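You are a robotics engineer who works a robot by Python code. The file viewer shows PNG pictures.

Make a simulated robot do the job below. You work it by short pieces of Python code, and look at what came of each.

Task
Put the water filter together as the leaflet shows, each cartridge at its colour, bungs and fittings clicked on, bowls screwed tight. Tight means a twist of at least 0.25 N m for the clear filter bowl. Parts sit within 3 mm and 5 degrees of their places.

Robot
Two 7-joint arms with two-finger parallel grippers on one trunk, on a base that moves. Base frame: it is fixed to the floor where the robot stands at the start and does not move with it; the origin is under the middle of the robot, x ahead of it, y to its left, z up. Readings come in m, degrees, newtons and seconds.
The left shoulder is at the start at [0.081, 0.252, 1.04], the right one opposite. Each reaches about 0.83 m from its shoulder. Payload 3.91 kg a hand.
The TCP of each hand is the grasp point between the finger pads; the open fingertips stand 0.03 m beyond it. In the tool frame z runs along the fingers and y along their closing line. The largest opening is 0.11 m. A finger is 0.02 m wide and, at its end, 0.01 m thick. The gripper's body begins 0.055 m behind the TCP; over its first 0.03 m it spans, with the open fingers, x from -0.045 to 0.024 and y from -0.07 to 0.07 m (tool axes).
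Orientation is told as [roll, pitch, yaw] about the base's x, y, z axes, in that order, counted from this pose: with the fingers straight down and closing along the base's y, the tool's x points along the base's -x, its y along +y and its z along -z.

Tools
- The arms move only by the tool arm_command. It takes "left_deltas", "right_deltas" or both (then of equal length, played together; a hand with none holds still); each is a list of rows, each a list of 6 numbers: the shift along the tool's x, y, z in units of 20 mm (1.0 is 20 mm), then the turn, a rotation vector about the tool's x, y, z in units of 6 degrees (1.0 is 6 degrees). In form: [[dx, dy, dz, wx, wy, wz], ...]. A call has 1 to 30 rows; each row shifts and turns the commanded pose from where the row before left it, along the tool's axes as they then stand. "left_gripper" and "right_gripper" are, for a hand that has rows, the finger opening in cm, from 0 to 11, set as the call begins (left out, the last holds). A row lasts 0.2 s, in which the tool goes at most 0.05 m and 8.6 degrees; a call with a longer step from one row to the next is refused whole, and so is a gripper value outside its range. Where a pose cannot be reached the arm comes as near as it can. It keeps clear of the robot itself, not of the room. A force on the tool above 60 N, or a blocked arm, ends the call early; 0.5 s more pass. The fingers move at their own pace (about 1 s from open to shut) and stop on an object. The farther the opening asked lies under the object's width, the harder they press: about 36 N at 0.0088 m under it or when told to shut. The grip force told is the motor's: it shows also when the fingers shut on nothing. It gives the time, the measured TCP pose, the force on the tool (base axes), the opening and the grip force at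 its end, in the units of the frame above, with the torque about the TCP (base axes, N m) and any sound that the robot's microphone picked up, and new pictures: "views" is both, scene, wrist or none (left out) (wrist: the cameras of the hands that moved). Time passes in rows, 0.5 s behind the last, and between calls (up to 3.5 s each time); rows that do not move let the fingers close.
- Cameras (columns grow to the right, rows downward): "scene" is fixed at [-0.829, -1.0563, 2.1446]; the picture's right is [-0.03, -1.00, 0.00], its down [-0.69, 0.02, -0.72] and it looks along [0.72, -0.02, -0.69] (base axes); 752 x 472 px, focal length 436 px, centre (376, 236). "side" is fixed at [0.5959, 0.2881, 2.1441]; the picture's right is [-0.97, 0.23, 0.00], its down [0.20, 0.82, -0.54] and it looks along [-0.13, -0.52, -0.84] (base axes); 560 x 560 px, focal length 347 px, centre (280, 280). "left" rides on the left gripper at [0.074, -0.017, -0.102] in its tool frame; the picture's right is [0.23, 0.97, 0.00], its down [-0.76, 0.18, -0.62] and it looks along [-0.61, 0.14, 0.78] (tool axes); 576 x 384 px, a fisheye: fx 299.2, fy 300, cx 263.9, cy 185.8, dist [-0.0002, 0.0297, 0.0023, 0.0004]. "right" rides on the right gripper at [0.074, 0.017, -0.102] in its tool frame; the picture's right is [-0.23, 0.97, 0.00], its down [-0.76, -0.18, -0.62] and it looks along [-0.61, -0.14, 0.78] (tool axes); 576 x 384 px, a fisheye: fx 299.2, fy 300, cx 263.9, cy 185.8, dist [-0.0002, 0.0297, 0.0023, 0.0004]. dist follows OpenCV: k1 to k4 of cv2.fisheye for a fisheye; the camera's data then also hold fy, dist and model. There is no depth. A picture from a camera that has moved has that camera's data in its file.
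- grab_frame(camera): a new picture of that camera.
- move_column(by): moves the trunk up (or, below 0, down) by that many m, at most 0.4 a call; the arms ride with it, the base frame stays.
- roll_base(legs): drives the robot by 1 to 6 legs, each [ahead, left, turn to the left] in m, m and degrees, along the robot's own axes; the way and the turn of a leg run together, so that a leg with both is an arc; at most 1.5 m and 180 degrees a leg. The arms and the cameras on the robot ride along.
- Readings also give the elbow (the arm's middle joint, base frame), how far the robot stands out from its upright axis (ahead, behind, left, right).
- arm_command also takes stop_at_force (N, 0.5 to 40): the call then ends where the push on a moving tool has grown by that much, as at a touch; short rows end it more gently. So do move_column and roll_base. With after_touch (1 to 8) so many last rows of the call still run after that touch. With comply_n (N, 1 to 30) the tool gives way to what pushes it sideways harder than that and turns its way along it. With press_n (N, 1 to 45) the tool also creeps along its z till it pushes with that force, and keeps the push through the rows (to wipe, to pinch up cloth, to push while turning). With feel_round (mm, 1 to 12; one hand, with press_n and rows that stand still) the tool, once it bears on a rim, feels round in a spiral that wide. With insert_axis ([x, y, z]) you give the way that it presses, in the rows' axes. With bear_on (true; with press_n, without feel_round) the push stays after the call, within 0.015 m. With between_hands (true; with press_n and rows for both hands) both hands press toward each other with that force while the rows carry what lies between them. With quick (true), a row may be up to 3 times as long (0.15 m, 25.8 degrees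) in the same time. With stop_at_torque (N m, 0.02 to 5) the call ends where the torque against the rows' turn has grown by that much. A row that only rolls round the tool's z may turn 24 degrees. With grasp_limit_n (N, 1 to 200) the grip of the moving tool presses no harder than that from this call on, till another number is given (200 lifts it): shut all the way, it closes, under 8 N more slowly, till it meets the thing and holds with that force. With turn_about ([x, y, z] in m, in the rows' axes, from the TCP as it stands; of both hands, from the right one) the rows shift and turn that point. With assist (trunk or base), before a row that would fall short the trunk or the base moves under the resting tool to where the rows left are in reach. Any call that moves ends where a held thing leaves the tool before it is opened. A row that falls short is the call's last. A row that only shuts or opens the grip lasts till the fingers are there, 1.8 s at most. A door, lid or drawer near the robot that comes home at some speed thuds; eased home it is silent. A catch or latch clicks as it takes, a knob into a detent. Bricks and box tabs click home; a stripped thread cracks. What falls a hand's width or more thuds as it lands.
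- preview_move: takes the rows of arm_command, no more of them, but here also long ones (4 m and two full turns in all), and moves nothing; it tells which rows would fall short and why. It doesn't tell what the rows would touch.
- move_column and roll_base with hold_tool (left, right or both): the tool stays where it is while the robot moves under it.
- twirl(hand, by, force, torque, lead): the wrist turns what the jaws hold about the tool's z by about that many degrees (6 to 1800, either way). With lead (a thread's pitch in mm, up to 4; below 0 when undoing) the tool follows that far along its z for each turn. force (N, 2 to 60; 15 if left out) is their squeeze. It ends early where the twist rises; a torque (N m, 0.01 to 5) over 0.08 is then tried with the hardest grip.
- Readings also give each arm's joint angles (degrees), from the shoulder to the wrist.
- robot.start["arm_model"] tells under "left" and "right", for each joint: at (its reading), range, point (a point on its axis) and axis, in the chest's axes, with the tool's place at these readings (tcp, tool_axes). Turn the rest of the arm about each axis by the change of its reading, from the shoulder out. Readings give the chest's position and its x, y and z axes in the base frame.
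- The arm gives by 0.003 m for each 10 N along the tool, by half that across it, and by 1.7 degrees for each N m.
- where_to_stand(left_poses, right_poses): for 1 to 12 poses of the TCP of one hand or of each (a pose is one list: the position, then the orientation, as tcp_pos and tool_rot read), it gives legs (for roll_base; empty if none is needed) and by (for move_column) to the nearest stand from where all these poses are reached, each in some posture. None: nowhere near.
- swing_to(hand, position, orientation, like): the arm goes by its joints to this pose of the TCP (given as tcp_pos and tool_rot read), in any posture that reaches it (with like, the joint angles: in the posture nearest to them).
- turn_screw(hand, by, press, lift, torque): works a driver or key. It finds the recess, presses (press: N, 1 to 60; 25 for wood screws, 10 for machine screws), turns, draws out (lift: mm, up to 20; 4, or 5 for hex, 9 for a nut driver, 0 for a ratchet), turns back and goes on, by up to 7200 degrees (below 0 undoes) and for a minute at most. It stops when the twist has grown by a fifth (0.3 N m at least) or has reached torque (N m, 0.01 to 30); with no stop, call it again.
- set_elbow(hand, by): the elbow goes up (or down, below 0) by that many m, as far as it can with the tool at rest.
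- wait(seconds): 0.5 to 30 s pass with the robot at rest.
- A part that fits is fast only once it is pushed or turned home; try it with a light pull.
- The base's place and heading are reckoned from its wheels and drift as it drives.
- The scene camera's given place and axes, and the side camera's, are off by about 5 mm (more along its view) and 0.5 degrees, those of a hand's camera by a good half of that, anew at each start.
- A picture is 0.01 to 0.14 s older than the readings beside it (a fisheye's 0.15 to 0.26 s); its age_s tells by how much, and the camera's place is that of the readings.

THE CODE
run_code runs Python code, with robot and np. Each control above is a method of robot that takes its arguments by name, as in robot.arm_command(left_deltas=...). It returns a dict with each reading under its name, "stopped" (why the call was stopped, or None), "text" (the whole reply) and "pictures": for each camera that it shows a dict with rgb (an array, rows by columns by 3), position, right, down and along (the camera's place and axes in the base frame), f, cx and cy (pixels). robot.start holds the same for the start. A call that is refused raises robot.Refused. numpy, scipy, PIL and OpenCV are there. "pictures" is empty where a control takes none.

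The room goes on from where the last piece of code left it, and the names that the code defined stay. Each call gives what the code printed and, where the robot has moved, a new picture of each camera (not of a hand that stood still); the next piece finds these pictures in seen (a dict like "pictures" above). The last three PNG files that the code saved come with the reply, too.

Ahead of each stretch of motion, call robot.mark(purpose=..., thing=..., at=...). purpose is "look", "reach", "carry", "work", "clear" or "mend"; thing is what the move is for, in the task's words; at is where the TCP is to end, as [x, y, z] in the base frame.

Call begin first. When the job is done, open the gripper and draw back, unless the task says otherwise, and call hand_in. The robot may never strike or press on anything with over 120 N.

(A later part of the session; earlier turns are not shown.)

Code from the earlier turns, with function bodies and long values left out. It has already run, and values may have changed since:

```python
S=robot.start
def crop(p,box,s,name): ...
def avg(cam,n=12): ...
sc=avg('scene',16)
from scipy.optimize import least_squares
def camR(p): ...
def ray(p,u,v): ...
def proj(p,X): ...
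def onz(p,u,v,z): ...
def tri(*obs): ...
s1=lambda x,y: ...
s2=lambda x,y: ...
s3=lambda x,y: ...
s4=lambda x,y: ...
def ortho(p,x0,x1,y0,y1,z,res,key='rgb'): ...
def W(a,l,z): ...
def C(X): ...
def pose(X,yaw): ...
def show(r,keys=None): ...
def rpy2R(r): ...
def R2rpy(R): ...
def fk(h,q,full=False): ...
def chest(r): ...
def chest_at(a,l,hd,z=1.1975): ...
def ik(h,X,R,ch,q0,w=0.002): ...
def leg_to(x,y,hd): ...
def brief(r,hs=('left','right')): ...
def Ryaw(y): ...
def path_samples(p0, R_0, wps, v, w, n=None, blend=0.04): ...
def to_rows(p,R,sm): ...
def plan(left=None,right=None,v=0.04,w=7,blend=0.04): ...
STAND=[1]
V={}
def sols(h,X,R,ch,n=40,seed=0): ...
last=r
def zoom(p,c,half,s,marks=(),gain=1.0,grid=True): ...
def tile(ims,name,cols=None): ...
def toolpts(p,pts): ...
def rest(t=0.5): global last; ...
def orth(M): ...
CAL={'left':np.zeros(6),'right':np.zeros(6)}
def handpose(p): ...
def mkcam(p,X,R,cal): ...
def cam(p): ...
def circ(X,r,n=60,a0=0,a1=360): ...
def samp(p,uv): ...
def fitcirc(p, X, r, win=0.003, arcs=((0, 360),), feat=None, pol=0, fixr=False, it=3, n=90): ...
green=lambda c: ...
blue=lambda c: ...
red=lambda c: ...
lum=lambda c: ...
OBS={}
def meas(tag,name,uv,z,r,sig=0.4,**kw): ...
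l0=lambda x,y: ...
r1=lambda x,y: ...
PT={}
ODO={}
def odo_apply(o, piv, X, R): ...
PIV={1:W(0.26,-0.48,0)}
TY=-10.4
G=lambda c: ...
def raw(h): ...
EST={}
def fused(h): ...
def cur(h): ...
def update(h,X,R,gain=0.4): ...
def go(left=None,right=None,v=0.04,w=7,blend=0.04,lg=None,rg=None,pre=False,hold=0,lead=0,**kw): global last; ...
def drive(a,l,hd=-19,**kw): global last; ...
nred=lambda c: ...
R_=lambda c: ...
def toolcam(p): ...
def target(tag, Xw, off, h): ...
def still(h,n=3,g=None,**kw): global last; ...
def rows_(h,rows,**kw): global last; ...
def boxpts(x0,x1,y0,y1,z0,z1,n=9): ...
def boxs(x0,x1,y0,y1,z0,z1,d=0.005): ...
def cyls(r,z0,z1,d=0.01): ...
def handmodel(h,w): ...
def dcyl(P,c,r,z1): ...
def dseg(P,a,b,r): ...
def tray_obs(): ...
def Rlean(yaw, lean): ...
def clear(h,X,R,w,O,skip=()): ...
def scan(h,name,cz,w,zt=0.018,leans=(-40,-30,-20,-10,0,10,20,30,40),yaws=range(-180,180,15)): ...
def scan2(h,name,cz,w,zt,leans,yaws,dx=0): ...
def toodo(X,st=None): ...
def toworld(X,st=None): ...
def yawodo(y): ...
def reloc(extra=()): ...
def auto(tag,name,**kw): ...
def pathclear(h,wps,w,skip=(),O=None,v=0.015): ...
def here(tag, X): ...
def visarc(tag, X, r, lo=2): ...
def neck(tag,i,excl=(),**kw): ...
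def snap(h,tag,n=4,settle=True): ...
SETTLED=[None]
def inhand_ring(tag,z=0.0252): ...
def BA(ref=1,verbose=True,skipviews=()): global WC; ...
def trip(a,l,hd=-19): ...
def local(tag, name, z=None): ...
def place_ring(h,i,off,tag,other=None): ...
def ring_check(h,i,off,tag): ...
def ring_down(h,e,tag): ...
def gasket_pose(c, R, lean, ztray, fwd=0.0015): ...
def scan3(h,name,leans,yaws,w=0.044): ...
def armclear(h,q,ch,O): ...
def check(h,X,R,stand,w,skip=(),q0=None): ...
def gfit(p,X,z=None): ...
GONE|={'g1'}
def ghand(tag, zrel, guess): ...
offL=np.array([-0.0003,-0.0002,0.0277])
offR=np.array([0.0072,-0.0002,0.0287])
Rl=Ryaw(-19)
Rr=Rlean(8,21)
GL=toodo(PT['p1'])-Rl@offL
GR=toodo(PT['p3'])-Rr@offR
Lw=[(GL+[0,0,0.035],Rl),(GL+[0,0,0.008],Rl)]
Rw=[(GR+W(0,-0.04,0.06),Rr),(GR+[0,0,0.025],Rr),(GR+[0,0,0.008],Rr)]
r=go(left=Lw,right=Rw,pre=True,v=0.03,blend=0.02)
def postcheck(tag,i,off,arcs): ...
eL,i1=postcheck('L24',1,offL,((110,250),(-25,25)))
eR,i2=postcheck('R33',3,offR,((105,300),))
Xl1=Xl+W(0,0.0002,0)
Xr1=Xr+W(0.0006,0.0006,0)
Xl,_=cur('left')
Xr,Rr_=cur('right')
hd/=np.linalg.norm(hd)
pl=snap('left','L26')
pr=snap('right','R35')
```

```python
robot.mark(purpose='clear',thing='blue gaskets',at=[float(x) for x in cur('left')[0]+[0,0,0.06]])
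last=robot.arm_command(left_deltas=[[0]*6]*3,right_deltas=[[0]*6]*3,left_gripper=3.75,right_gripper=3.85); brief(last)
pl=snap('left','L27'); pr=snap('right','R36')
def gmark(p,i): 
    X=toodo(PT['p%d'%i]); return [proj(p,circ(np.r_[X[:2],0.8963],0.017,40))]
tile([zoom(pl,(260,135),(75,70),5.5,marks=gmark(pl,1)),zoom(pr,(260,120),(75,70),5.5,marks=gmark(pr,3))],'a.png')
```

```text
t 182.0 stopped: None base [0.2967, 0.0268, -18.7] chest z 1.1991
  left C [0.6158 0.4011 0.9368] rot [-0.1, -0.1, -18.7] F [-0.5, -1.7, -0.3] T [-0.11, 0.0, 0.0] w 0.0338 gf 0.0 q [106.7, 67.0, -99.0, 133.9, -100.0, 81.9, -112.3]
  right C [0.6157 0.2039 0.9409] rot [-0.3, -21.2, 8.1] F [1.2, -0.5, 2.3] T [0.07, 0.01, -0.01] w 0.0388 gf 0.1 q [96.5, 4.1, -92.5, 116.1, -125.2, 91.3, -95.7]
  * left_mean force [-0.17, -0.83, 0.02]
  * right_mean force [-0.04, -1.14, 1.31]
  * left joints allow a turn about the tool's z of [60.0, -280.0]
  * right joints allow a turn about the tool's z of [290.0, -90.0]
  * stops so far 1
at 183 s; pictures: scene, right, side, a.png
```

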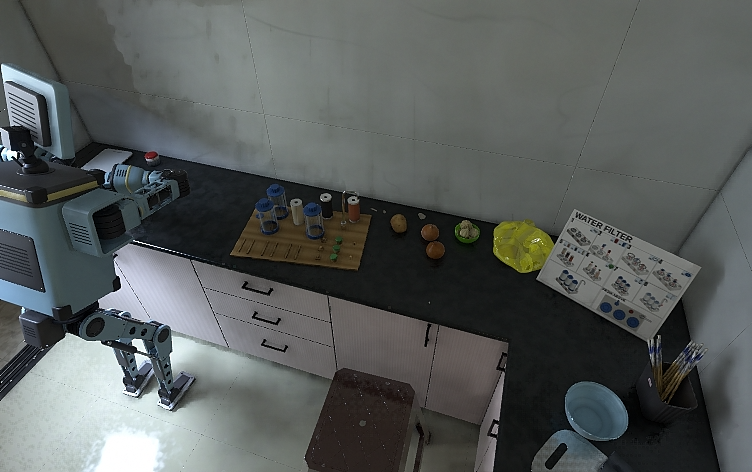

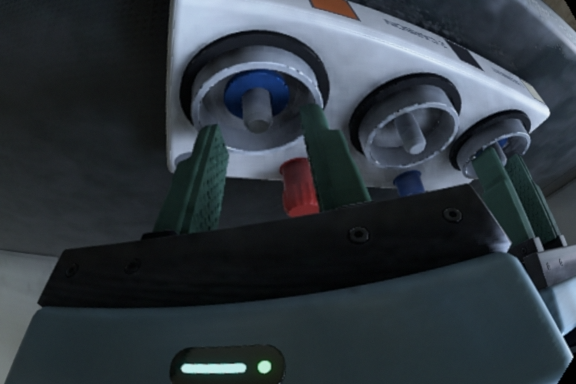

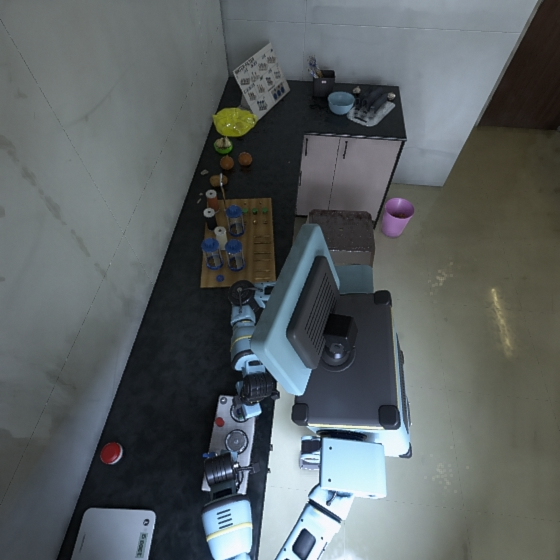

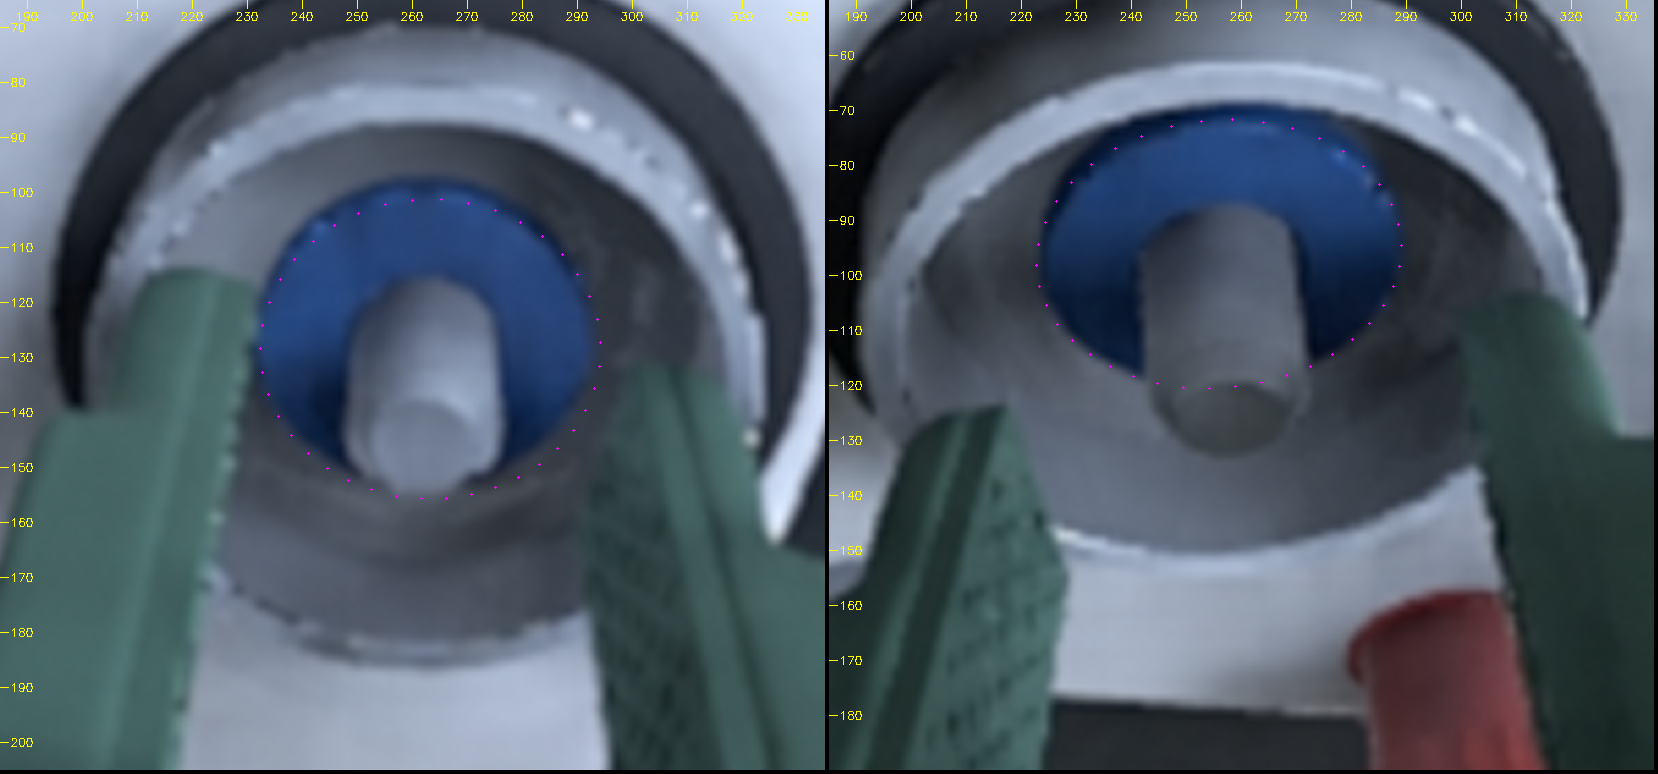

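```python
ZC=0.969
def tray_obs():
    O={}
    for k in('bowl1','bowl2','bowl3'): O[k]=lambda P,k=k:np.minimum.reduce([dcyl(P,PT[k],0.038,0.995),dcyl(P,PT[k],0.02,1.016),dcyl(P,PT[k],0.04,0.875)])
    for k in('cream','black','orange'): O[k]=lambda P,k=k:dcyl(P,PT[k],0.025,0.970)
    for k in('b1','b2','b3'): O[k]=lambda P,k=k:dcyl(P,PT[k],0.015,0.883)
    for k in('g1','g2','g3'): O[k]=lambda P,k=k:dcyl(P,PT[k],0.017,0.863)
    a=np.r_[PT['tap'][:2],ZTAP[0]]; b=a+0.06*np.array([np.sin(np.radians(TY)),-np.cos(np.radians(TY)),0])
    O['tap']=lambda P:np.minimum.reduce([dcyl(P,PT['tap'],0.012,0.892),dcyl(P,PT['tap'],0.006,ZTAP[0]),dseg(P,a,b,0.007),dseg(P,b,b+[0,-0.004,-0.03],0.007)])
    return {k:v for k,v in O.items() if k not in GONE}
ZTAP=[1.052]
def scan4(h,name,cz,w,zt,leans,yaws):
    O=tray_obs(); c=np.r_[PT[name][:2],cz]; O={k:v for k,v in O.items() if k!=name and np.linalg.norm((PT[k]-c)[:2])<0.25}; print(name,h,leans)
    for y in yaws:
        row=[clear(h,c-Rlean(y-19,ln)[:,2]*zt,Rlean(y-19,ln),w,O) for ln in leans]
        if max(row)[0]>0.005: print('%5d'%y,'  '.join('%3.0f %-5s'%(a*1000,k) for a,k in row))
scan4('right','orange',0.957,0.062,0.018,(-20,-10,0,10,20),range(-180,60,15))
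scan4('right','black',0.957,0.062,0.018,(-10,0,10),range(-90,60,15))
scan4('left','cream',0.957,0.062,0.018,(0,10),range(-60,90,15))
p=WC['R27']; p31=cam('R31')
a=np.r_[PT['tap'][:2],ZTAP[0]]; b=a+0.06*np.array([np.sin(np.radians(TY)),-np.cos(np.radians(TY)),0])
ln_=lambda a,b:np.linspace(a,b,12)
tile([zoom(p31,(115,180),(60,85),5,gain=2.2,marks=[proj(p31,[toodo(x,7) for x in np.vstack([ln_(PT['tap'],a),ln_(a,b),ln_(b,b+[0,-0.004,-0.03])])]),proj(p31,circ(toodo(PT['orange'],7),0.025,30))]),
zoom(WC['sc'],(348,208),(22,24),14,gain=1.6,marks=[proj(WC['sc'],np.vstack([ln_(PT['tap'],a),ln_(a,b),ln_(b,b+[0,-0.004,-0.03])]))])],'a.png')
```

```text
orange right (-20, -10, 0, 10, 20)
 -180  -5 tap     -6 tap      5 tap     19 tap     33 tap  
 -165  -3 tap     -6 tap      7 tap     21 tap     36 tap  
 -150  -4 tap     -6 tap     -5 tap      9 tap     23 tap  
 -135  -5 tap     -6 tap     -6 tap     -2 tap      9 tap  
  -45  11 tap      3 tap     -5 tap     -4 tap     -5 tap  
  -30  26 tap     12 tap      0 tap     -4 tap     -5 tap  
  -15  32 tap     17 tap      4 tap     -2 tap     -6 tap  
    0  31 tap     16 tap      4 tap      2 tap     -6 tap  
   15  30 tap     16 tap      4 tap      5 tap     -6 tap  
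   30  27 tap     15 tap      4 tap     -1 tap     -6 tap  
   45  23 tap     14 tap      2 tap     -5 tap     -6 tap  
black right (-10, 0, 10)
  -90  28 tap     33 bowl3   33 bowl3
  -75  18 tap     32 tap     30 bowl3
  -60  28 tap     30 tap     30 bowl3
  -45  40 tap     40 tap     35 bowl3
  -30  45 tap     45 tap     40 bowl3
  -15  45 tap     42 tap     28 bowl3
    0  49 orange   40 tap     28 bowl3
   15  50 orange   47 bowl3   28 bowl3
   30  51 bowl3   48 bowl3   31 bowl3
   45  39 tap     24 tap     21 tap  
cream left (0, 10)
  -60  21 bowl3   24 bowl2
  -45  23 bowl2   17 bowl2
  -30  18 bowl2   16 bowl2
  -15  19 bowl2   19 bowl2
    0  18 bowl2   18 bowl2
   15  20 bowl2   22 bowl2
   30  17 bowl2   28 bowl2
   45  24 bowl2   28 bowl3
   60  35 bowl2   28 bowl3
   75  36 bowl1   28 bowl3
at 183 s; pictures: a.png
```

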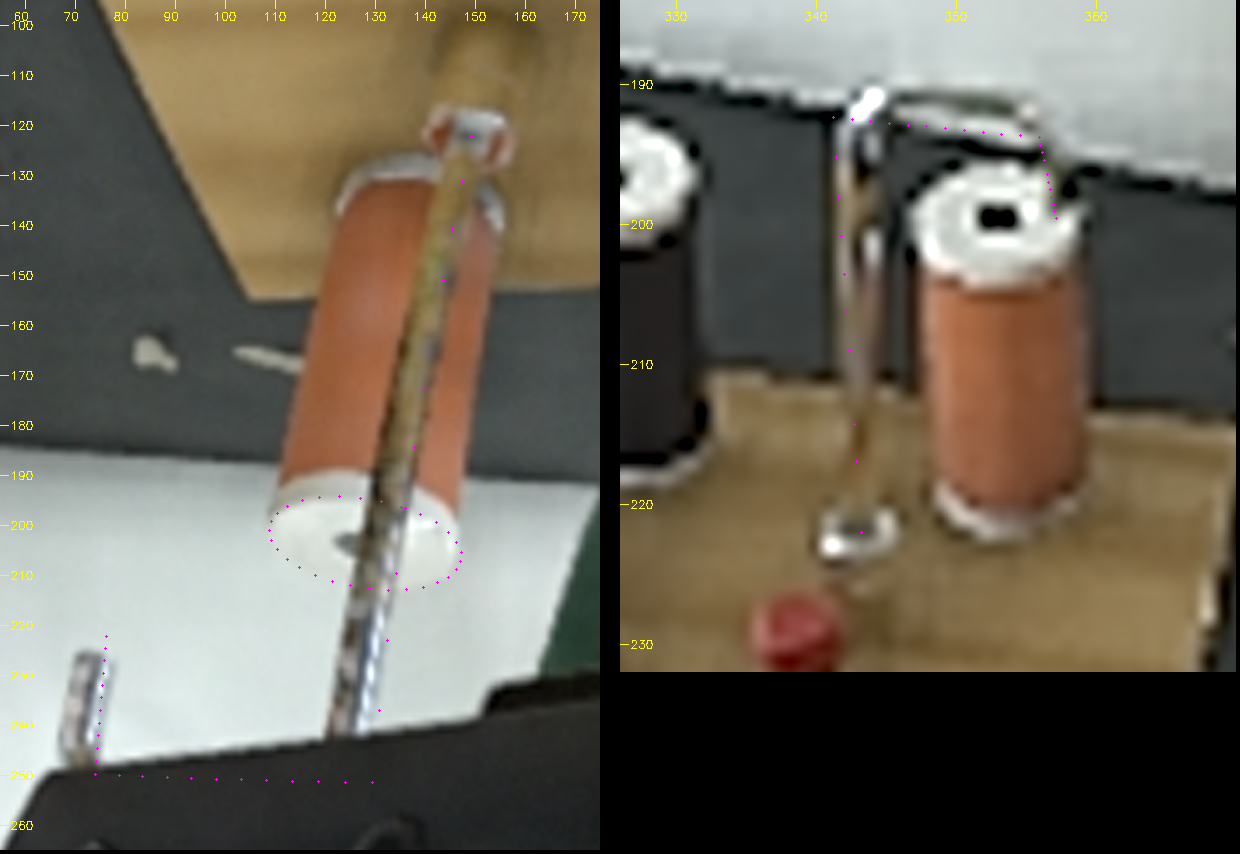

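```python
ps=S['pictures']['right']
for a,b in(((245,288),(286,181)),((270,294),(221,176)),((263,345),(276,91)),((286,351),(238,89))):
    X,e=tri((sc,*a),(ps,*b)); print('handle',C(X),e)
print('knee now',last['robot x, y, heading'])
s_=robot.grab_frame(camera='scene')['pictures']['scene']
tile([zoom(s_,(150,355),(70,65),6,gain=1.0),zoom(sc,(262,318),(45,45),8)],'a.png')
for ln,y in((-10,5),(-10,10)):
    R=Rlean(y-19,ln); X=np.r_[PT['orange'][:2],0.96]-R[:,2]*0.018
    check('right',X,R,(0.305,-0.47,-19),0.062,('orange',)); check('right',X+[0,0,0.15],R,(0.305,-0.47,-19),0.05,('orange',))
R=Rlean(110-19,-24); check('left',gasket_pose(PT['g2'],R,-24,0.8588),R,(0.305,-0.47,-19),0.046,('g2',))
check('left',gasket_pose(PT['p2'],R,-24,0.909),R,(0.275,0.13,-19),0.046)
for y,ln in((105,-22),(110,-22),(115,-22),(120,-22),(110,-25),(115,-25)):
    R=Rlean(y-19,ln); print(y,ln,clear('left',gasket_pose(PT['g2'],R,ln,0.8588),R,0.046,tray_obs(),('g2',)))
```

```text
handle [ 0.5194 -0.4004  0.7235] [0.0082, 0.0082]
handle [ 0.5097 -0.5246  0.7389] [0.007, 0.007]
handle [ 0.5042 -0.4064  0.297 ] [0.0005, 0.0005]
handle [ 0.5104 -0.5253  0.2915] [0.0012, 0.0012]
knee now [0.2967, 0.0268, -18.7]
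right (0.305, -0.47, -19) q [ 106.   30.  -85.   58.  -91.   99. -157.] err 0.0000 0.0 margin 15 hand (0.0193, 'tap') arm (0.039, 'tap')
right (0.305, -0.47, -19) q [ 120.   27.  -82.   52.  -87.  113. -158.] err 0.0000 0.0 margin 2 hand (0.0616, 'tap') arm (0.156, 'tap')
right (0.305, -0.47, -19) q [ 106.   30.  -86.   58.  -91.   99. -161.] err 0.0000 0.0 margin 11 hand (0.0192, 'tap') arm (0.039, 'tap')
right (0.305, -0.47, -19) q [ 120.   27.  -83.   52.  -88.  113. -163.] err 0.0000 0.0 margin 2 hand (0.0623, 'tap') arm (0.156, 'tap')
left (0.305, -0.47, -19) q [  90.   44.  -84.  104. -103.   61.  -11.] err 0.0000 0.0 margin 40 hand (0.0166, 'bowl2') arm (0.109, 'bowl1')
left (0.275, 0.13, -19) q [  93.   66.  -88.  139. -107.   63.    4.] err 0.0000 0.0 margin 5 hand (0.6401, 'g2') arm (0.76, 'g2')
105 -22 (0.0128, 'bowl2')
110 -22 (0.0131, 'bowl2')
115 -22 (0.0132, 'bowl2')
120 -22 (0.0131, 'bowl2')
110 -25 (0.0186, 'bowl2')
115 -25 (0.0187, 'bowl2')
at 183 s; pictures: a.png
```

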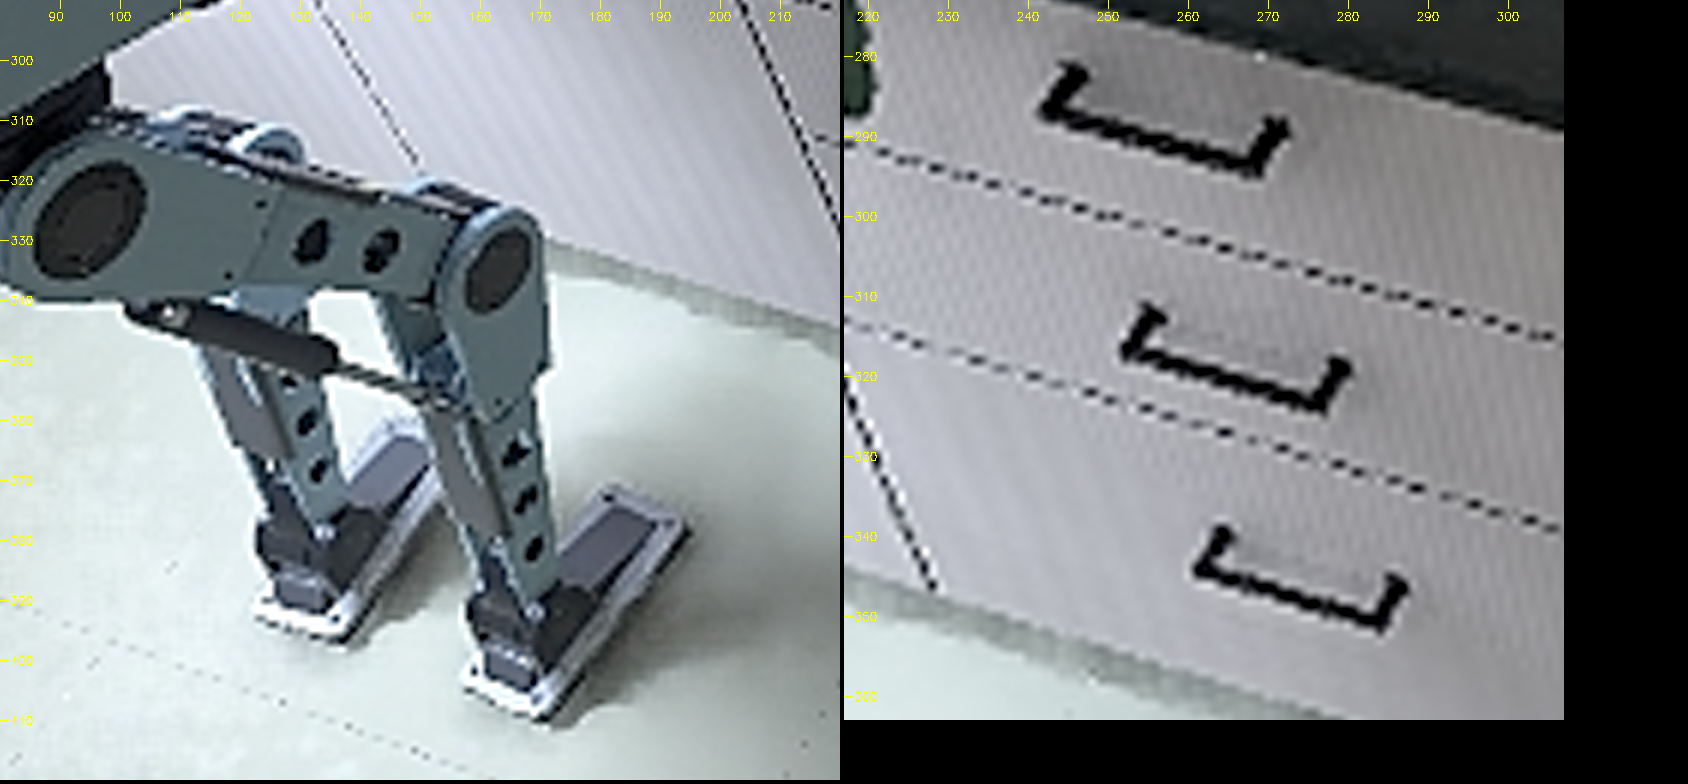

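```python
def trip(a,l,hd=-19):
    X=C(toodo(W(a,l,0))); o=ODO.get(STAND[0],np.zeros(3)).copy(); piv=PIV[STAND[0]].copy()
    drive(X[0],X[1],yawodo(hd)); rest(1.0); SETTLED[0]=last['time_s']; EST.clear()
    P=PIV[STAND[0]]; Pw=odo_apply(o,piv,P,np.eye(3))[0]; ODO[STAND[0]]=np.r_[(Pw-P)[:2],o[2]]; print('predicted ODO',ODO[STAND[0]])
EST.clear(); Xl,Rl=cur('left'); Xr,Rr=cur('right')
Lw=[(Xl+[0,0,0.04],Rl),(W(0.68,0.42,1.03),Rlean(36,-10)),(W(0.76,0.43,1.06),Rlean(91,-20))]
Rw=[(Xr+[0,0,0.04],Rr),(W(0.68,0.05,1.06),Rlean(-3,10)),(W(0.80,-0.15,1.14),Rlean(-14,0))]
r=go(left=Lw,right=Rw,pre=True,v=0.035,blend=0.02); assert 'short' not in r['text']
go(left=Lw,right=Rw,v=0.035,blend=0.02)
print(C(last['left_elbow']),C(last['right_elbow']))
pl=snap('left','L28')
robot.mark(purpose='reach',thing='blue gasket and orange cartridge',at=[float(x) for x in W(0.80,-0.335,0.89)])
trip(0.305,-0.47)
pl=snap('left','L29'); pr=snap('right','R37')
tile([zoom(V['L28'],(288,192),(288,192),2)],'a.png')
```

```text
19 rows: every row is in reach
t 186.8 stopped: None base [0.2966, 0.0268, -18.7] chest z 1.2003
  left C [0.7613 0.4304 1.0605] rot [0.2, 19.7, 91.0] F [0.9, -0.3, 0.3] T [0.03, -0.01, -0.01] w 0.0378 gf 0.0 q [116.5, 64.4, -89.9, 104.0, -75.9, 77.8, -31.1]
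  right C [ 0.8002 -0.152   1.1377] rot [0.2, -0.1, -13.9] F [0.7, -0.4, 0.3] T [0.05, 0.02, -0.02] w 0.0388 gf 0.1 q [121.6, 45.0, -83.1, 88.7, -82.3, 104.7, -139.6]
  * left joints allow a turn about the tool's z of [140.0, -200.0]
  * right joints allow a turn about the tool's z of [310.0, -30.0]
  * stops so far 1
  err left [ 1.1  0.9 -0.2] mm [ 0.29  0.18 -0.07]
  err right [ 0.6 -1.5 -1.8] mm [ 0.16 -0.11  0.15]
[0.4865 0.662  1.2113] [ 0.5743 -0.3438  1.2463]
leg [ 0.04  -0.606  1.053]
t 193.1 stopped: None base [0.1502, -0.5428, -18.0] chest z 1.1991
  left C [ 0.8016 -0.1457  1.0599] rot [0.2, 19.9, 91.9] F [0.4, 0.4, 0.4] T [0.02, -0.04, -0.02] w 0.0378 gf 0.1 q [116.6, 64.4, -89.9, 104.1, -75.8, 77.9, -31.2]
  right C [ 0.8493 -0.7265  1.1388] rot [0.0, -0.3, -12.9] F [0.1, -0.3, -0.9] T [-0.04, -0.03, 0.0] w 0.0388 gf 0.0 q [121.6, 44.9, -83.0, 88.8, -82.3, 104.7, -139.5]
  * stops so far 1
predicted ODO [-0.01    0.0172 -0.0236]
at 194 s; pictures: scene, right, left, side, a.png
```

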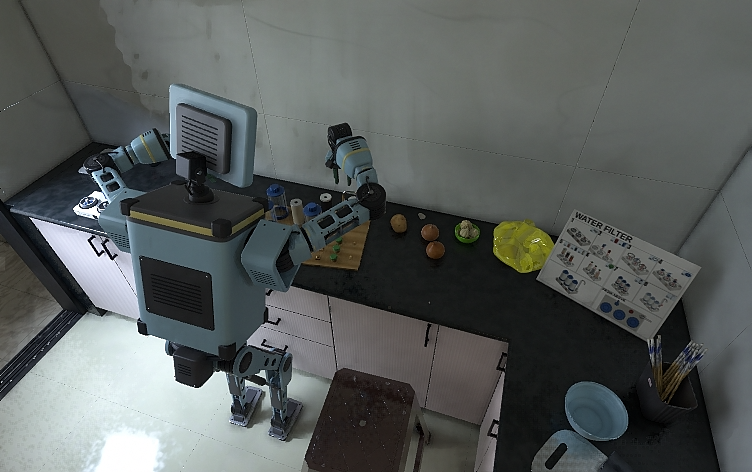

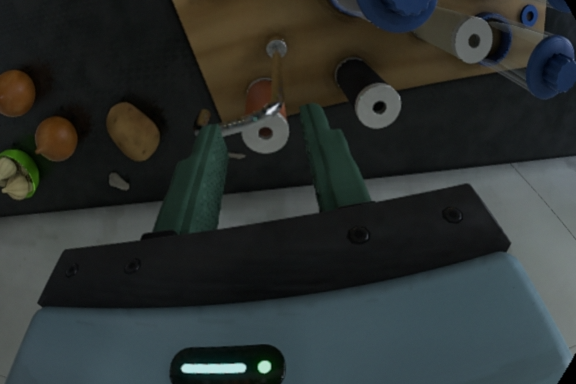

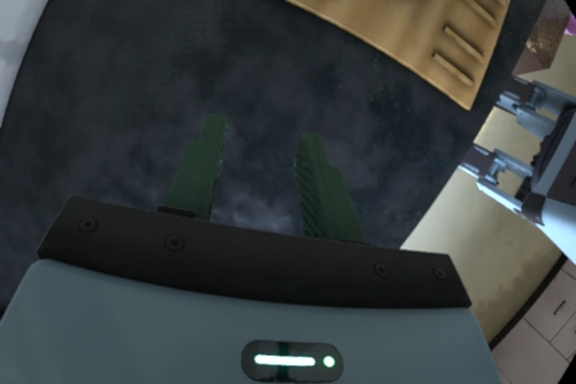

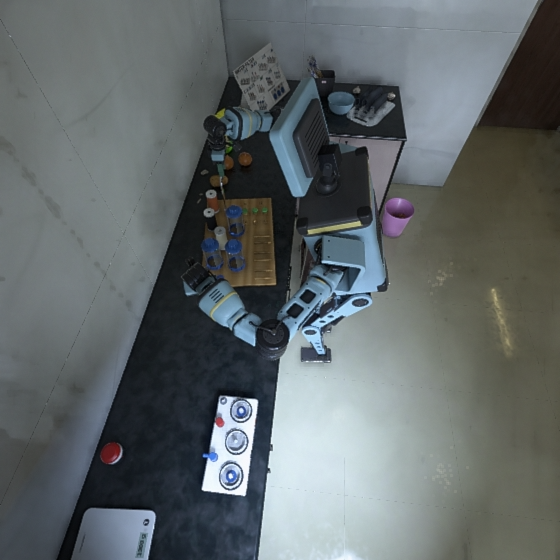

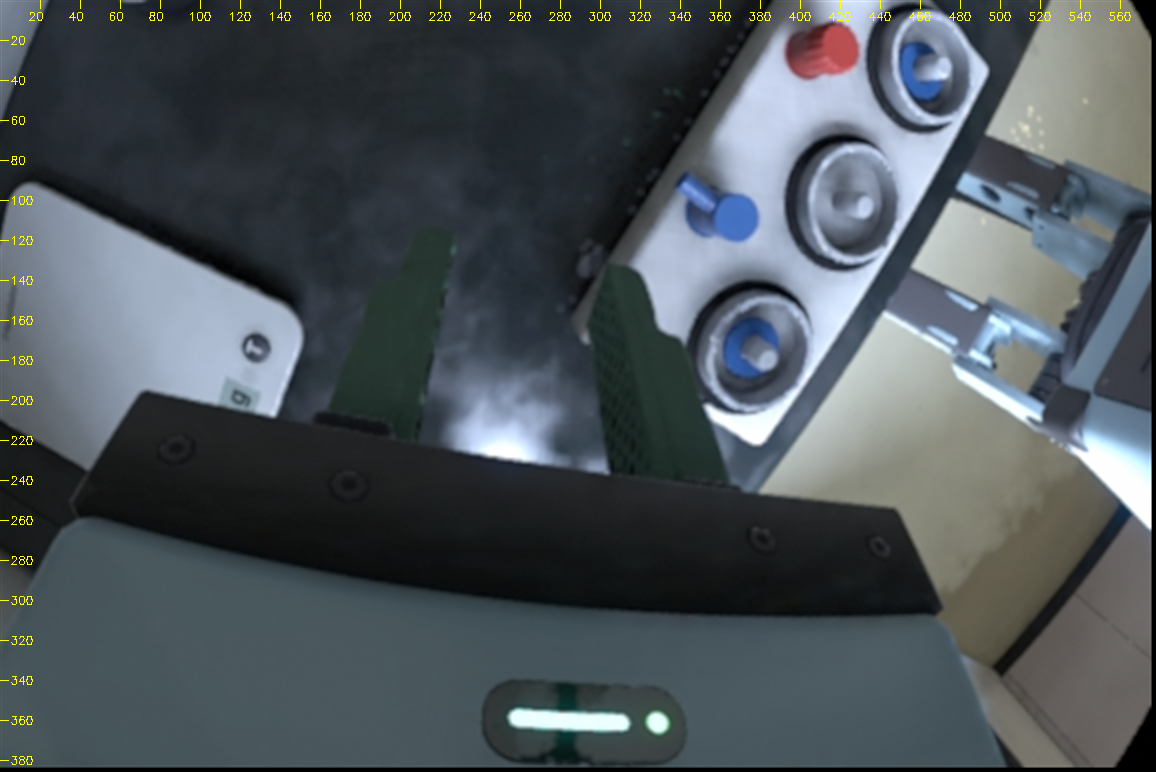

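```python
ims=[neck('L28',1,excl=[(40,120)]),neck('L28',2),neck('L28',3)]
OBS['L28','eltop']=(368.3,109,0.6)
reloc([('R37','orange',265.5,133),('R37','black',379.5,108),('R37','cream',474,41.5),('R37','g2',529,15),('L29','trayFL',470,109.5)])
ims+=[auto('R37',k,win=0.003) for k in('orange','black','cream','g2')]
OBS['L29','trayFL']=(470,109.5,0.9); OBS['R37','tap']=(276.3,46.5,0.7); OBS['R37','bowl2']=(564,72,1.0)
tile(ims,'a.png',7)
BA(verbose=['orange','black','cream','tap','g2','bowl2'])
p=WC['R37']
a=np.r_[PT['tap'][:2],ZTAP[0]]; b=a+0.06*np.array([np.sin(np.radians(TY)),-np.cos(np.radians(TY)),0])
tile([zoom(p,(255,95),(70,70),7,gain=2,marks=[proj(p,np.vstack([ln_(PT['tap'],a),ln_(a,b)])),proj(p,circ(PT['orange'],0.025,40))])],'b.png')
for uv,uv2 in(((274,108),(344.3,191.3)),((230,127),(354,192.8))):
    X,e=tri((p,*uv),(WC['sc'],*uv2)); print(C(X),e)
```

```text
L28 n1 C [0.6155 0.4037 0.908 ] r 0.0285 med 0.29 n 112
L28 n2 C [0.6167 0.3054 0.908 ] r 0.0282 med 0.22 n 140
L28 n3 C [0.6177 0.2081 0.908 ] r 0.0279 med 0.32 n 144
ODO 9 [-0.0139  0.0077 -0.027 ] res [('R37', 'orange', [0.8, 0.1]), ('R37', 'black', [0.4, -1.7]), ('R37', 'cream', [-0.3, -0.5]), ('R37', 'g2', [-0.5, 0.9]), ('L29', 'trayFL', [-0.4, -2.5])]
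R37 orange C [ 0.9279 -0.735   0.9688] r 0.0073 med 0.17 n 90
R37 black C [ 0.9094 -0.6152  0.9688] r 0.0073 med 0.17 n 90
R37 cream C [ 0.8368 -0.5111  0.9688] r 0.0074 med 0.10 n 90
R37 g2 C [ 0.8128 -0.3281  0.8616] r 0.0170 med 0.40 n 90
left shift mm [ 0.2  0.1 -2.6] rot deg [-0.07 -0.25 -0.04] sd [0.5 0.4 0.8]
right shift mm [-5.9 -0.8  0.6] rot deg [ 0.04 -0.12  0.02] sd [0.4 0.3 0.7]
fg [-0.0002 -0.0009] ODO [-0.0135  0.0056 -0.024 ] cost 79 n 844 big: {('L1', 'black'): array([-0.1,  2.7])}
orange [ 0.9069 -0.7486  0.9676] [1.7 1.4 1.1]
black [ 0.8907 -0.6278  0.9675] [1.6 1.3 1.1]
cream [ 0.8206 -0.5221  0.9676] [1.4 1.1 1.1]
tap [ 0.8367 -0.725   0.8922] [1.7 1.1 1.3]
g2 [ 0.8004 -0.3401  0.8615] [1.5 1.3 1. ]
bowl2 [ 0.8384 -0.4218  1.0126] [2.3 1.7 1.7]
[ 0.8423 -0.7352  1.0558] [0.0018, 0.0018]
[ 0.859 -0.77   1.043] [0.0022, 0.0022]
at 194 s; pictures: a.png, b.png
```

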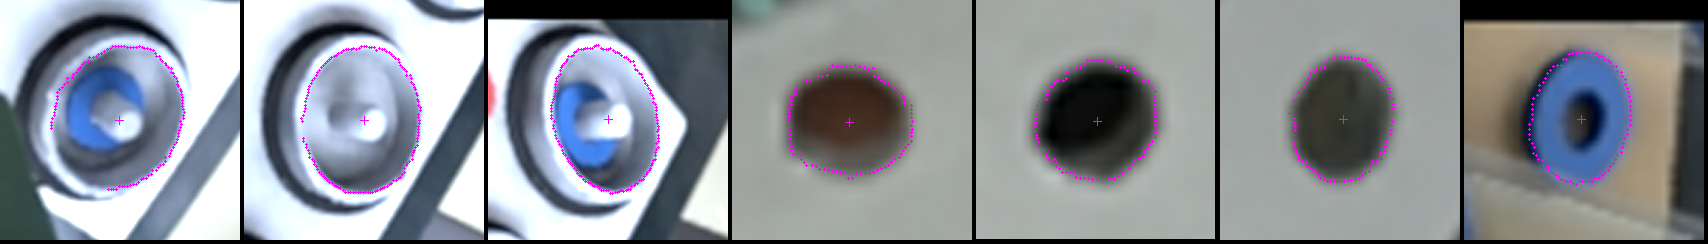

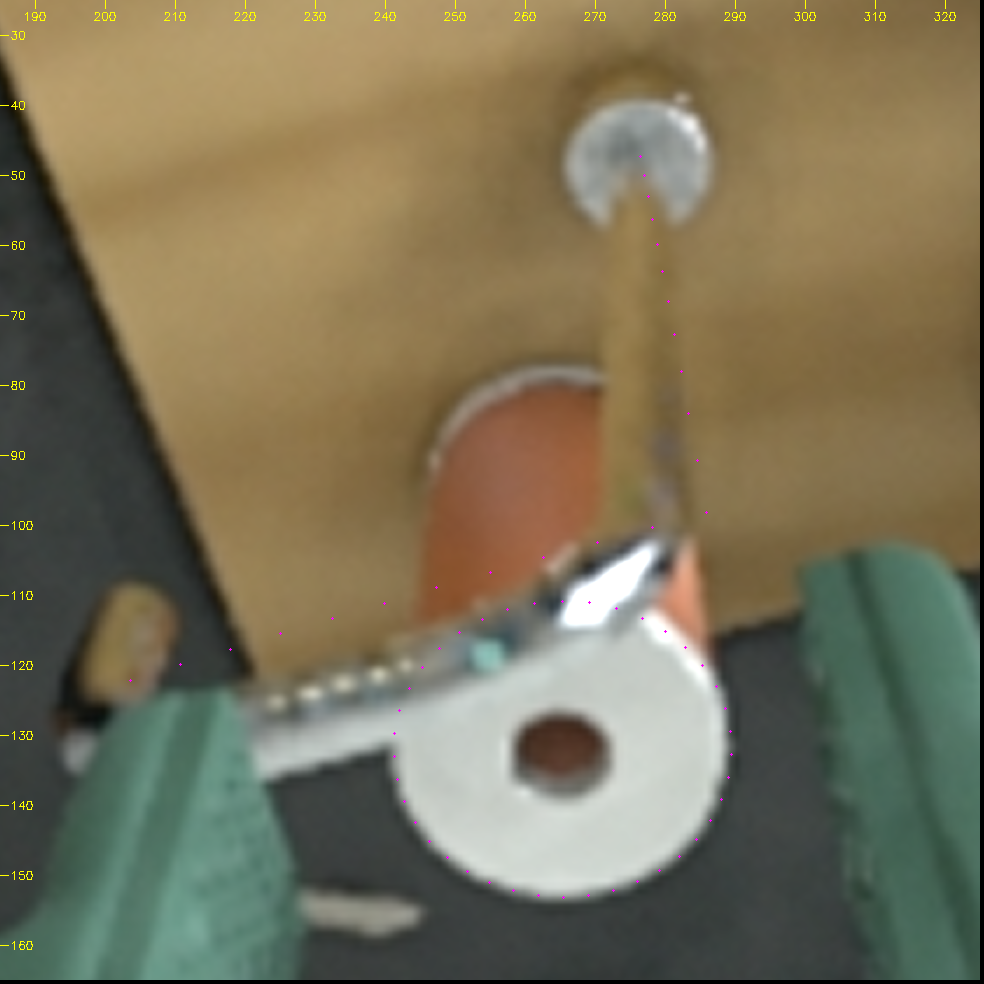

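```python
def wcam(tag):
    p=cam(tag); st=p['stand']; X,R=odo_apply(ODO[st],PIV[st],p['tcp'],p['R']); return mkcam(p,X,R,CAL[p['hand']])
TP=[(WC['R37'],'B',[(252,121),(240,126),(225,130)]),(WC['R37'],'A',[(276,60),(277,90)]),(WC['sc'],'B',[(347,191.8),(353,192.8)]),(WC['sc'],'A',[(343,198),(343,215)]),
(WC['sd'],'B',[(220.7,176),(220.8,181)]),(WC['sd'],'A',[(222.5,192),(224.5,203)]),(wcam('R31'),'A',[(143,145),(134,190),(124.5,240)]),(wcam('R31'),'C',[(73.5,230),(71,245)]),(WC['R37'],'C',[(204,115)])]
def tapmodel(x):
    u=np.array([x[0],x[1],1.]); u/=np.linalg.norm(u); d=np.array([np.cos(x[3]),np.sin(x[3]),0]); d-=u*(d@u); d/=np.linalg.norm(d)
    P0=PT['tap']+[x[6],x[7],0]; P1=P0+u*x[2]; P2=P1+d*x[4]; P3=P2-u*x[5]; return P0,P1,P2,P3
def f(x):
    P=tapmodel(x); res=[]
    for p,s,L in TP:
        i='ABC'.index(s); q=proj(p,np.linspace(P[i]-(P[i+1]-P[i])*0.1,P[i+1]+(P[i+1]-P[i])*0.1,200))
        for uv in L:
            j=np.argmin(np.linalg.norm(q-uv,axis=1)); j=min(j,198); t=q[j+1]-q[j]; t/=np.linalg.norm(t); res.append((t[0]*(uv[1]-q[j][1])-t[1]*(uv[0]-q[j][0]))/0.6)
    res+=list((proj(wcam('R31'),P[3])-[74,226.5])/1.0)+list((proj(WC['R37'],P[3])-[204.5,114])/1.5)+[x[6]/0.001,x[7]/0.001]
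    return np.array(res)
s=least_squares(f,[0,0,0.165,np.radians(TY-90),0.06,0.03,0,0],x_scale=0.01); TAPX=s.x; print(s.x,s.fun.round(1))
TAPP=tapmodel(s.x); print([C(P) for P in TAPP],'tilt deg',np.degrees(C([s.x[0],s.x[1],0])),'dir',np.degrees(s.x[3]))
def tray_obs():
    O={}
    for k in('bowl1','bowl2','bowl3'): O[k]=lambda P,k=k:np.minimum.reduce([dcyl(P,PT[k],0.038,0.995),dcyl(P,PT[k],0.02,1.016),dcyl(P,PT[k],0.04,0.875)])
    for k in('cream','black','orange'): O[k]=lambda P,k=k:dcyl(P,PT[k],0.025,0.970)
    for k in('b1','b2','b3'): O[k]=lambda P,k=k:dcyl(P,PT[k],0.015,0.883)
    for k in('g1','g2','g3'): O[k]=lambda P,k=k:dcyl(P,PT[k],0.017,0.863)
    O['tap']=lambda P:np.minimum.reduce([dcyl(P,PT['tap'],0.012,0.892)]+[dseg(P,TAPP[i],TAPP[i+1],0.006) for i in range(3)])
    return {k:v for k,v in O.items() if k not in GONE}
scan4('right','orange',0.959,0.062,0.018,(-16,-13,-10),range(-10,30,10))
```

```text
[ 0.0335 -0.0556  0.1675 -1.7293  0.0612  0.0326 -0.0003 -0.0003] [ 1.1 -1.5 -1.   0.5 -0.5  1.8  2.3 -0.6 -0.3  0.6  1.1 -0.  -0.7  0.2 -0.7  1.1 -0.4  0.6 -0.5  0.6 -0.7 -0.5  1.6 -0.3 -0.3]
[array([ 0.8365, -0.7254,  0.8922]), array([ 0.8448, -0.7324,  1.0594]), array([ 0.8552, -0.7927,  1.0563]), array([ 0.8536, -0.7913,  1.0238])] tilt deg [ 2.85   -2.3873  0.    ] dir -99.08341954215823
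orange right (-16, -13, -10)
  -10  21 tap     16 tap     12 tap  
    0  21 tap     16 tap     12 tap  
   10  20 tap     15 tap     12 tap  
   20  18 tap     14 tap     11 tap
at 194 s; pictures: none, as the robot has not moved
```

```python
Rr=Rlean(yawodo(3-19),-14); Xo=toodo(PT['orange']); GR=np.r_[Xo[:2],0.957]-Rr[:,2]*0.018
Rl=Rlean(yawodo(112-19),-24); GL=gasket_pose(toodo(PT['g2']),Rl,-24,0.8588)
Rw=[(GR+[0,0,0.13],Rr),(GR+[0,0,0.04],Rr)]; Lw=[(GL-Rl[:,2]*0.11,Rl),(GL-Rl[:,2]*0.03,Rl)]
print(pathclear('right',Rw+[(GR,Rr)],0.064,skip=('orange',)),pathclear('left',Lw+[(GL,Rl)],0.046,skip=('g2',)))
r=go(left=Lw,right=Rw,pre=True,v=0.025,blend=0.02); assert 'short' not in r['text']
go(left=Lw,right=Rw,v=0.025,blend=0.02,lg=4.6,rg=6.4)
pl=snap('left','L30'); pr=snap('right','R38')
fo,fi=gfit(pl,toodo(PT['g2']),0.8625); print(C(toodo(PT['g2'])))
im=auto('R38','orange',win=0.003); print(C(Xo))
tile([zoom(pl,(262,110),(70,65),6,gain=1.8,marks=[fo['pts'],fi['pts']]),im],'a.png')
```

```text
((0.0156, 'tap'), (0.0156, 'tap')) ((0.0171, 'bowl2'), (0.0171, 'bowl2'))
11 rows: every row is in reach
t 196.8 stopped: None base [0.1501, -0.543, -18.0] chest z 1.201
  left C [ 0.8056 -0.3116  0.9176] rot [0.1, 24.0, 94.5] F [-0.7, -0.8, -0.1] T [-0.03, 0.01, -0.02] w 0.046 gf 0.2 q [101.9, 45.0, -97.0, 106.4, -96.9, 55.4, -6.2]
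  right C [ 0.9318 -0.7336  1.0149] rot [-0.1, 13.9, -14.7] F [0.0, -0.3, -0.3] T [-0.01, 0.03, 0.03] w 0.0635 gf 0.0 q [112.0, 25.4, -93.0, 47.2, -82.9, 102.6, -160.8]
  * left joints allow a turn about the tool's z of [160.0, -180.0]
  * right joints allow a turn about the tool's z of [330.0, -10.0]
  * stops so far 1
  err left [ 0.2  0.5 -1.1] mm [0.01 0.11 0.04]
  err right [-0.6  0.9  0.9] mm [-0.16 -0.03 -0.04]
gasket outer [ 0.811  -0.3286  0.8625] 0.0169 0.07 hole [ 0.811  -0.3285  0.8625] 0.0073 0.06
[ 0.8119 -0.3291  0.8615]
R38 orange C [ 0.9275 -0.7345  0.9676] r 0.0076 med 0.10 n 90
[ 0.9282 -0.7349  0.9676]
at 197 s; pictures: scene, right, left, side, a.png
```

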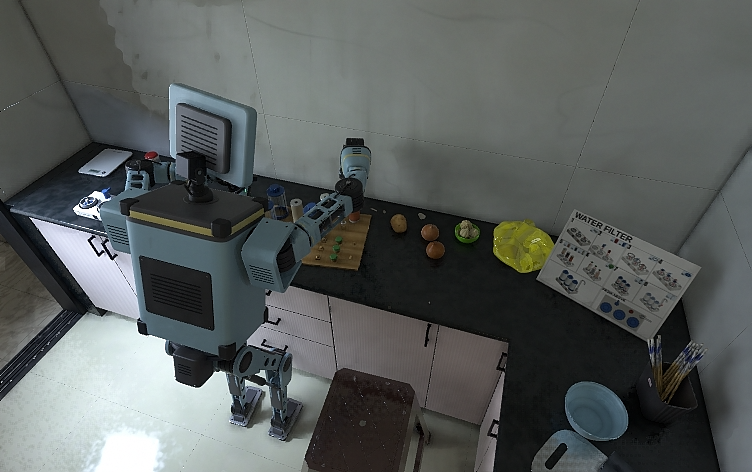

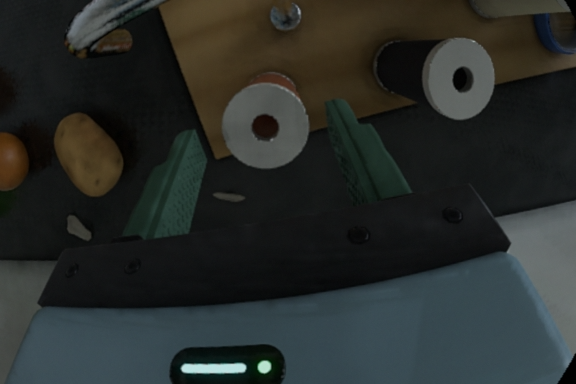

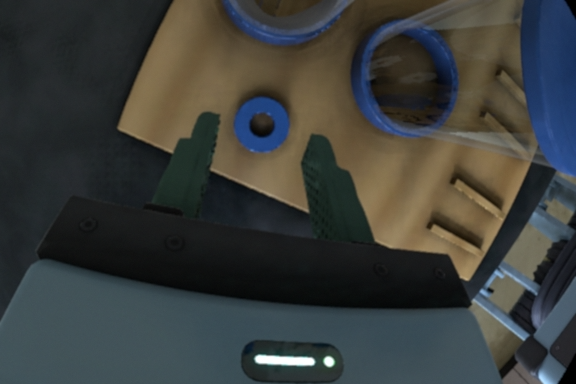

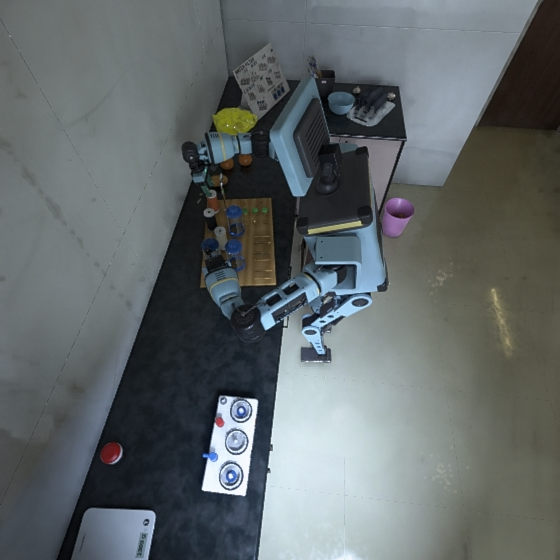

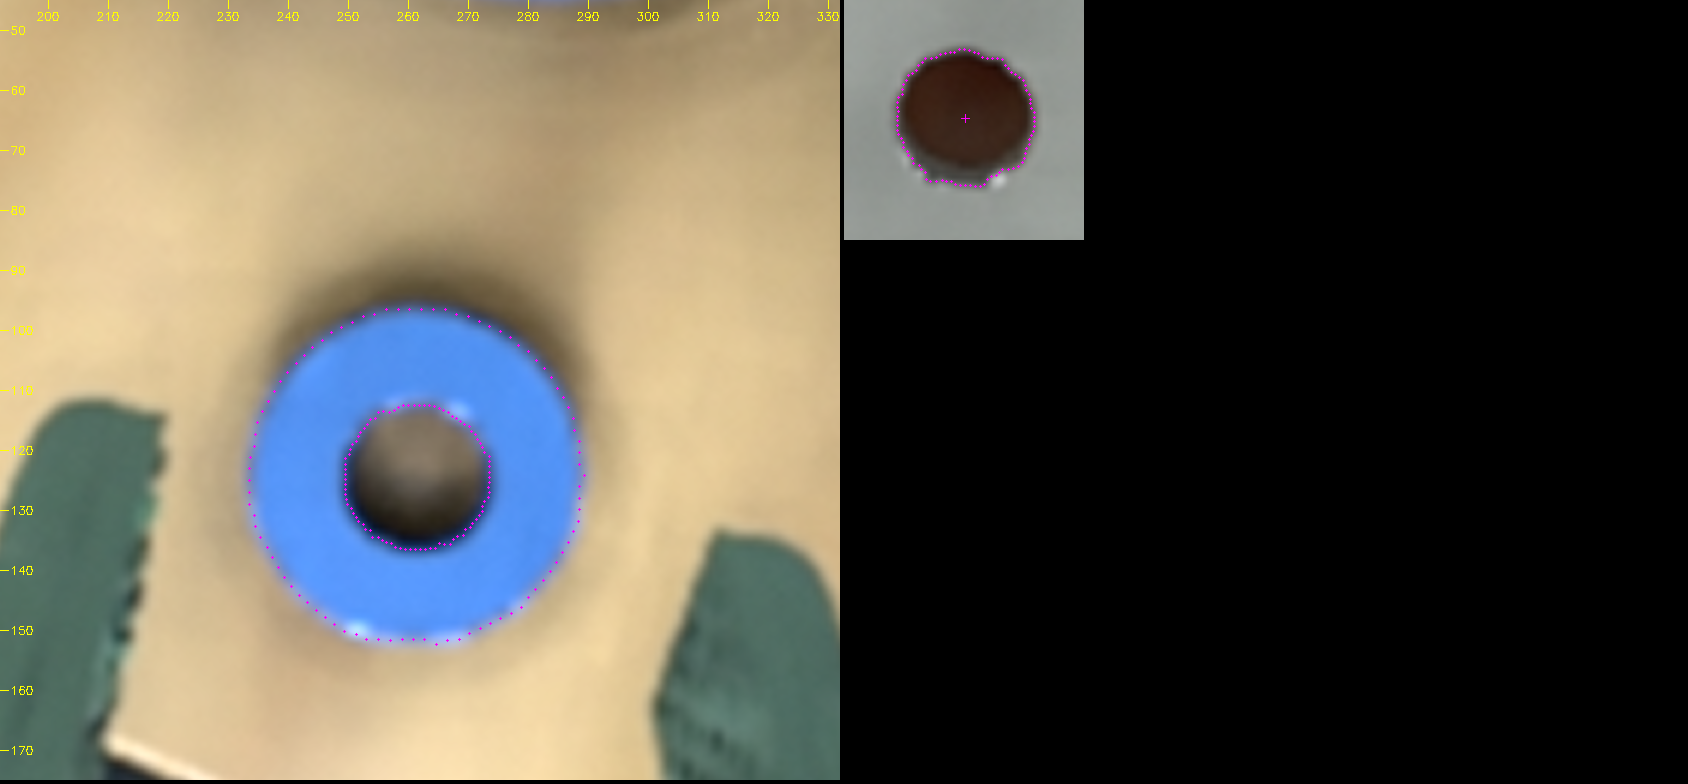

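```python
c=fo['X']+(cur('left')[0]-pl['tcp']); GL=gasket_pose(c,Rl,-24,0.8588)
Xo=local('R38','orange'); GR=np.r_[Xo[:2],0.957]-Rr[:,2]*0.018+Rr[:,1]*0.0005
go(left=[(GL+[0,0,0.004],Rl)],right=[(GR,Rr)],v=0.008,stop_at_force=5)
assert not last['stopped']
go(left=[(GL-[0,0,0.004],Rl)],v=0.003,stop_at_force=3.5)
pl=snap('left','L31'); pr=snap('right','R39')
print('corner z',(pl['tcp']+pl['R']@[-0.01,0,0.03])[2])
fo,fi=gfit(pl,c,0.863); print('gasket in tool',pl['R'].T@(fo['X']-pl['tcp']),'ahead of corner',C(fo['X']-(pl['tcp']+pl['R']@[-0.01,0,0.03])))
im=auto('R39','orange',win=0.003); print('cartridge in tool',pr['R'].T@(onz(pr,*OBS['R39','orange'][:2],0.9676)-[0,0,0.0106]-pr['tcp']))
```

```text
t 199.4 stopped: None base [0.1501, -0.543, -18.0] chest z 1.201
  left C [ 0.8077 -0.3219  0.8944] rot [0.1, 24.0, 94.5] F [-0.2, 0.4, 0.1] T [0.01, 0.01, 0.0] w 0.046 gf 0.1 q [99.6, 42.5, -97.7, 104.0, -99.2, 53.7, -5.5]
  right C [ 0.9322 -0.7329  0.974 ] rot [-0.1, 13.9, -14.7] F [0.1, -1.4, -0.4] T [-0.03, 0.01, 0.05] w 0.0635 gf 0.0 q [108.3, 25.0, -93.5, 46.5, -84.0, 98.8, -161.4]
  * left joints allow a turn about the tool's z of [160.0, -180.0]
  * right joints allow a turn about the tool's z of [330.0, -10.0]
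  * stops so far 1
  err left [-1.   0.7 -0.5] mm [0.01 0.06 0.07]
  err right [ 0.7  0.9 -0.4] mm [-0.15 -0.05 -0.05]
t 201.1 stopped: stopped in row 5 (left hand): the force on the tool changed by as much as was asked; the commanded pose now lies on the row's line, as far along as the tool got base [0.1501, -0.543, -18.0] chest z 1.2009
  left C [ 0.8097 -0.322   0.8905] rot [0.1, 24.0, 94.5] F [-0.5, -0.2, -0.1] T [-0.02, 0.01, -0.02] w 0.046 gf 0.1 q [99.1, 42.3, -97.7, 103.5, -99.5, 53.3, -5.7]
  * left joints allow a turn about the tool's z of [160.0, -180.0]
  * stops so far 1
  * stopped in row 5 (left hand) the force on the tool changed by as much as was asked; the commanded pose now lies on the row's line, as far along as the tool got
  err left [0.8 1.  3.1] mm [-0.    0.03  0.05]
corner z 0.8586834893403894
gasket outer [ 0.8118 -0.3279  0.863 ] 0.0167 0.11 hole [ 0.8118 -0.3278  0.863 ] 0.0073 0.06
gasket in tool [-0.0053  0.0001  0.0274] ahead of corner [ 0.0012 -0.003   0.0043]
R39 orange C [ 0.9283 -0.7344  0.9676] r 0.0076 med 0.09 n 90
cartridge in tool [ 0.0004 -0.0008  0.0178]
at 202 s; pictures: scene, right, left, side
```

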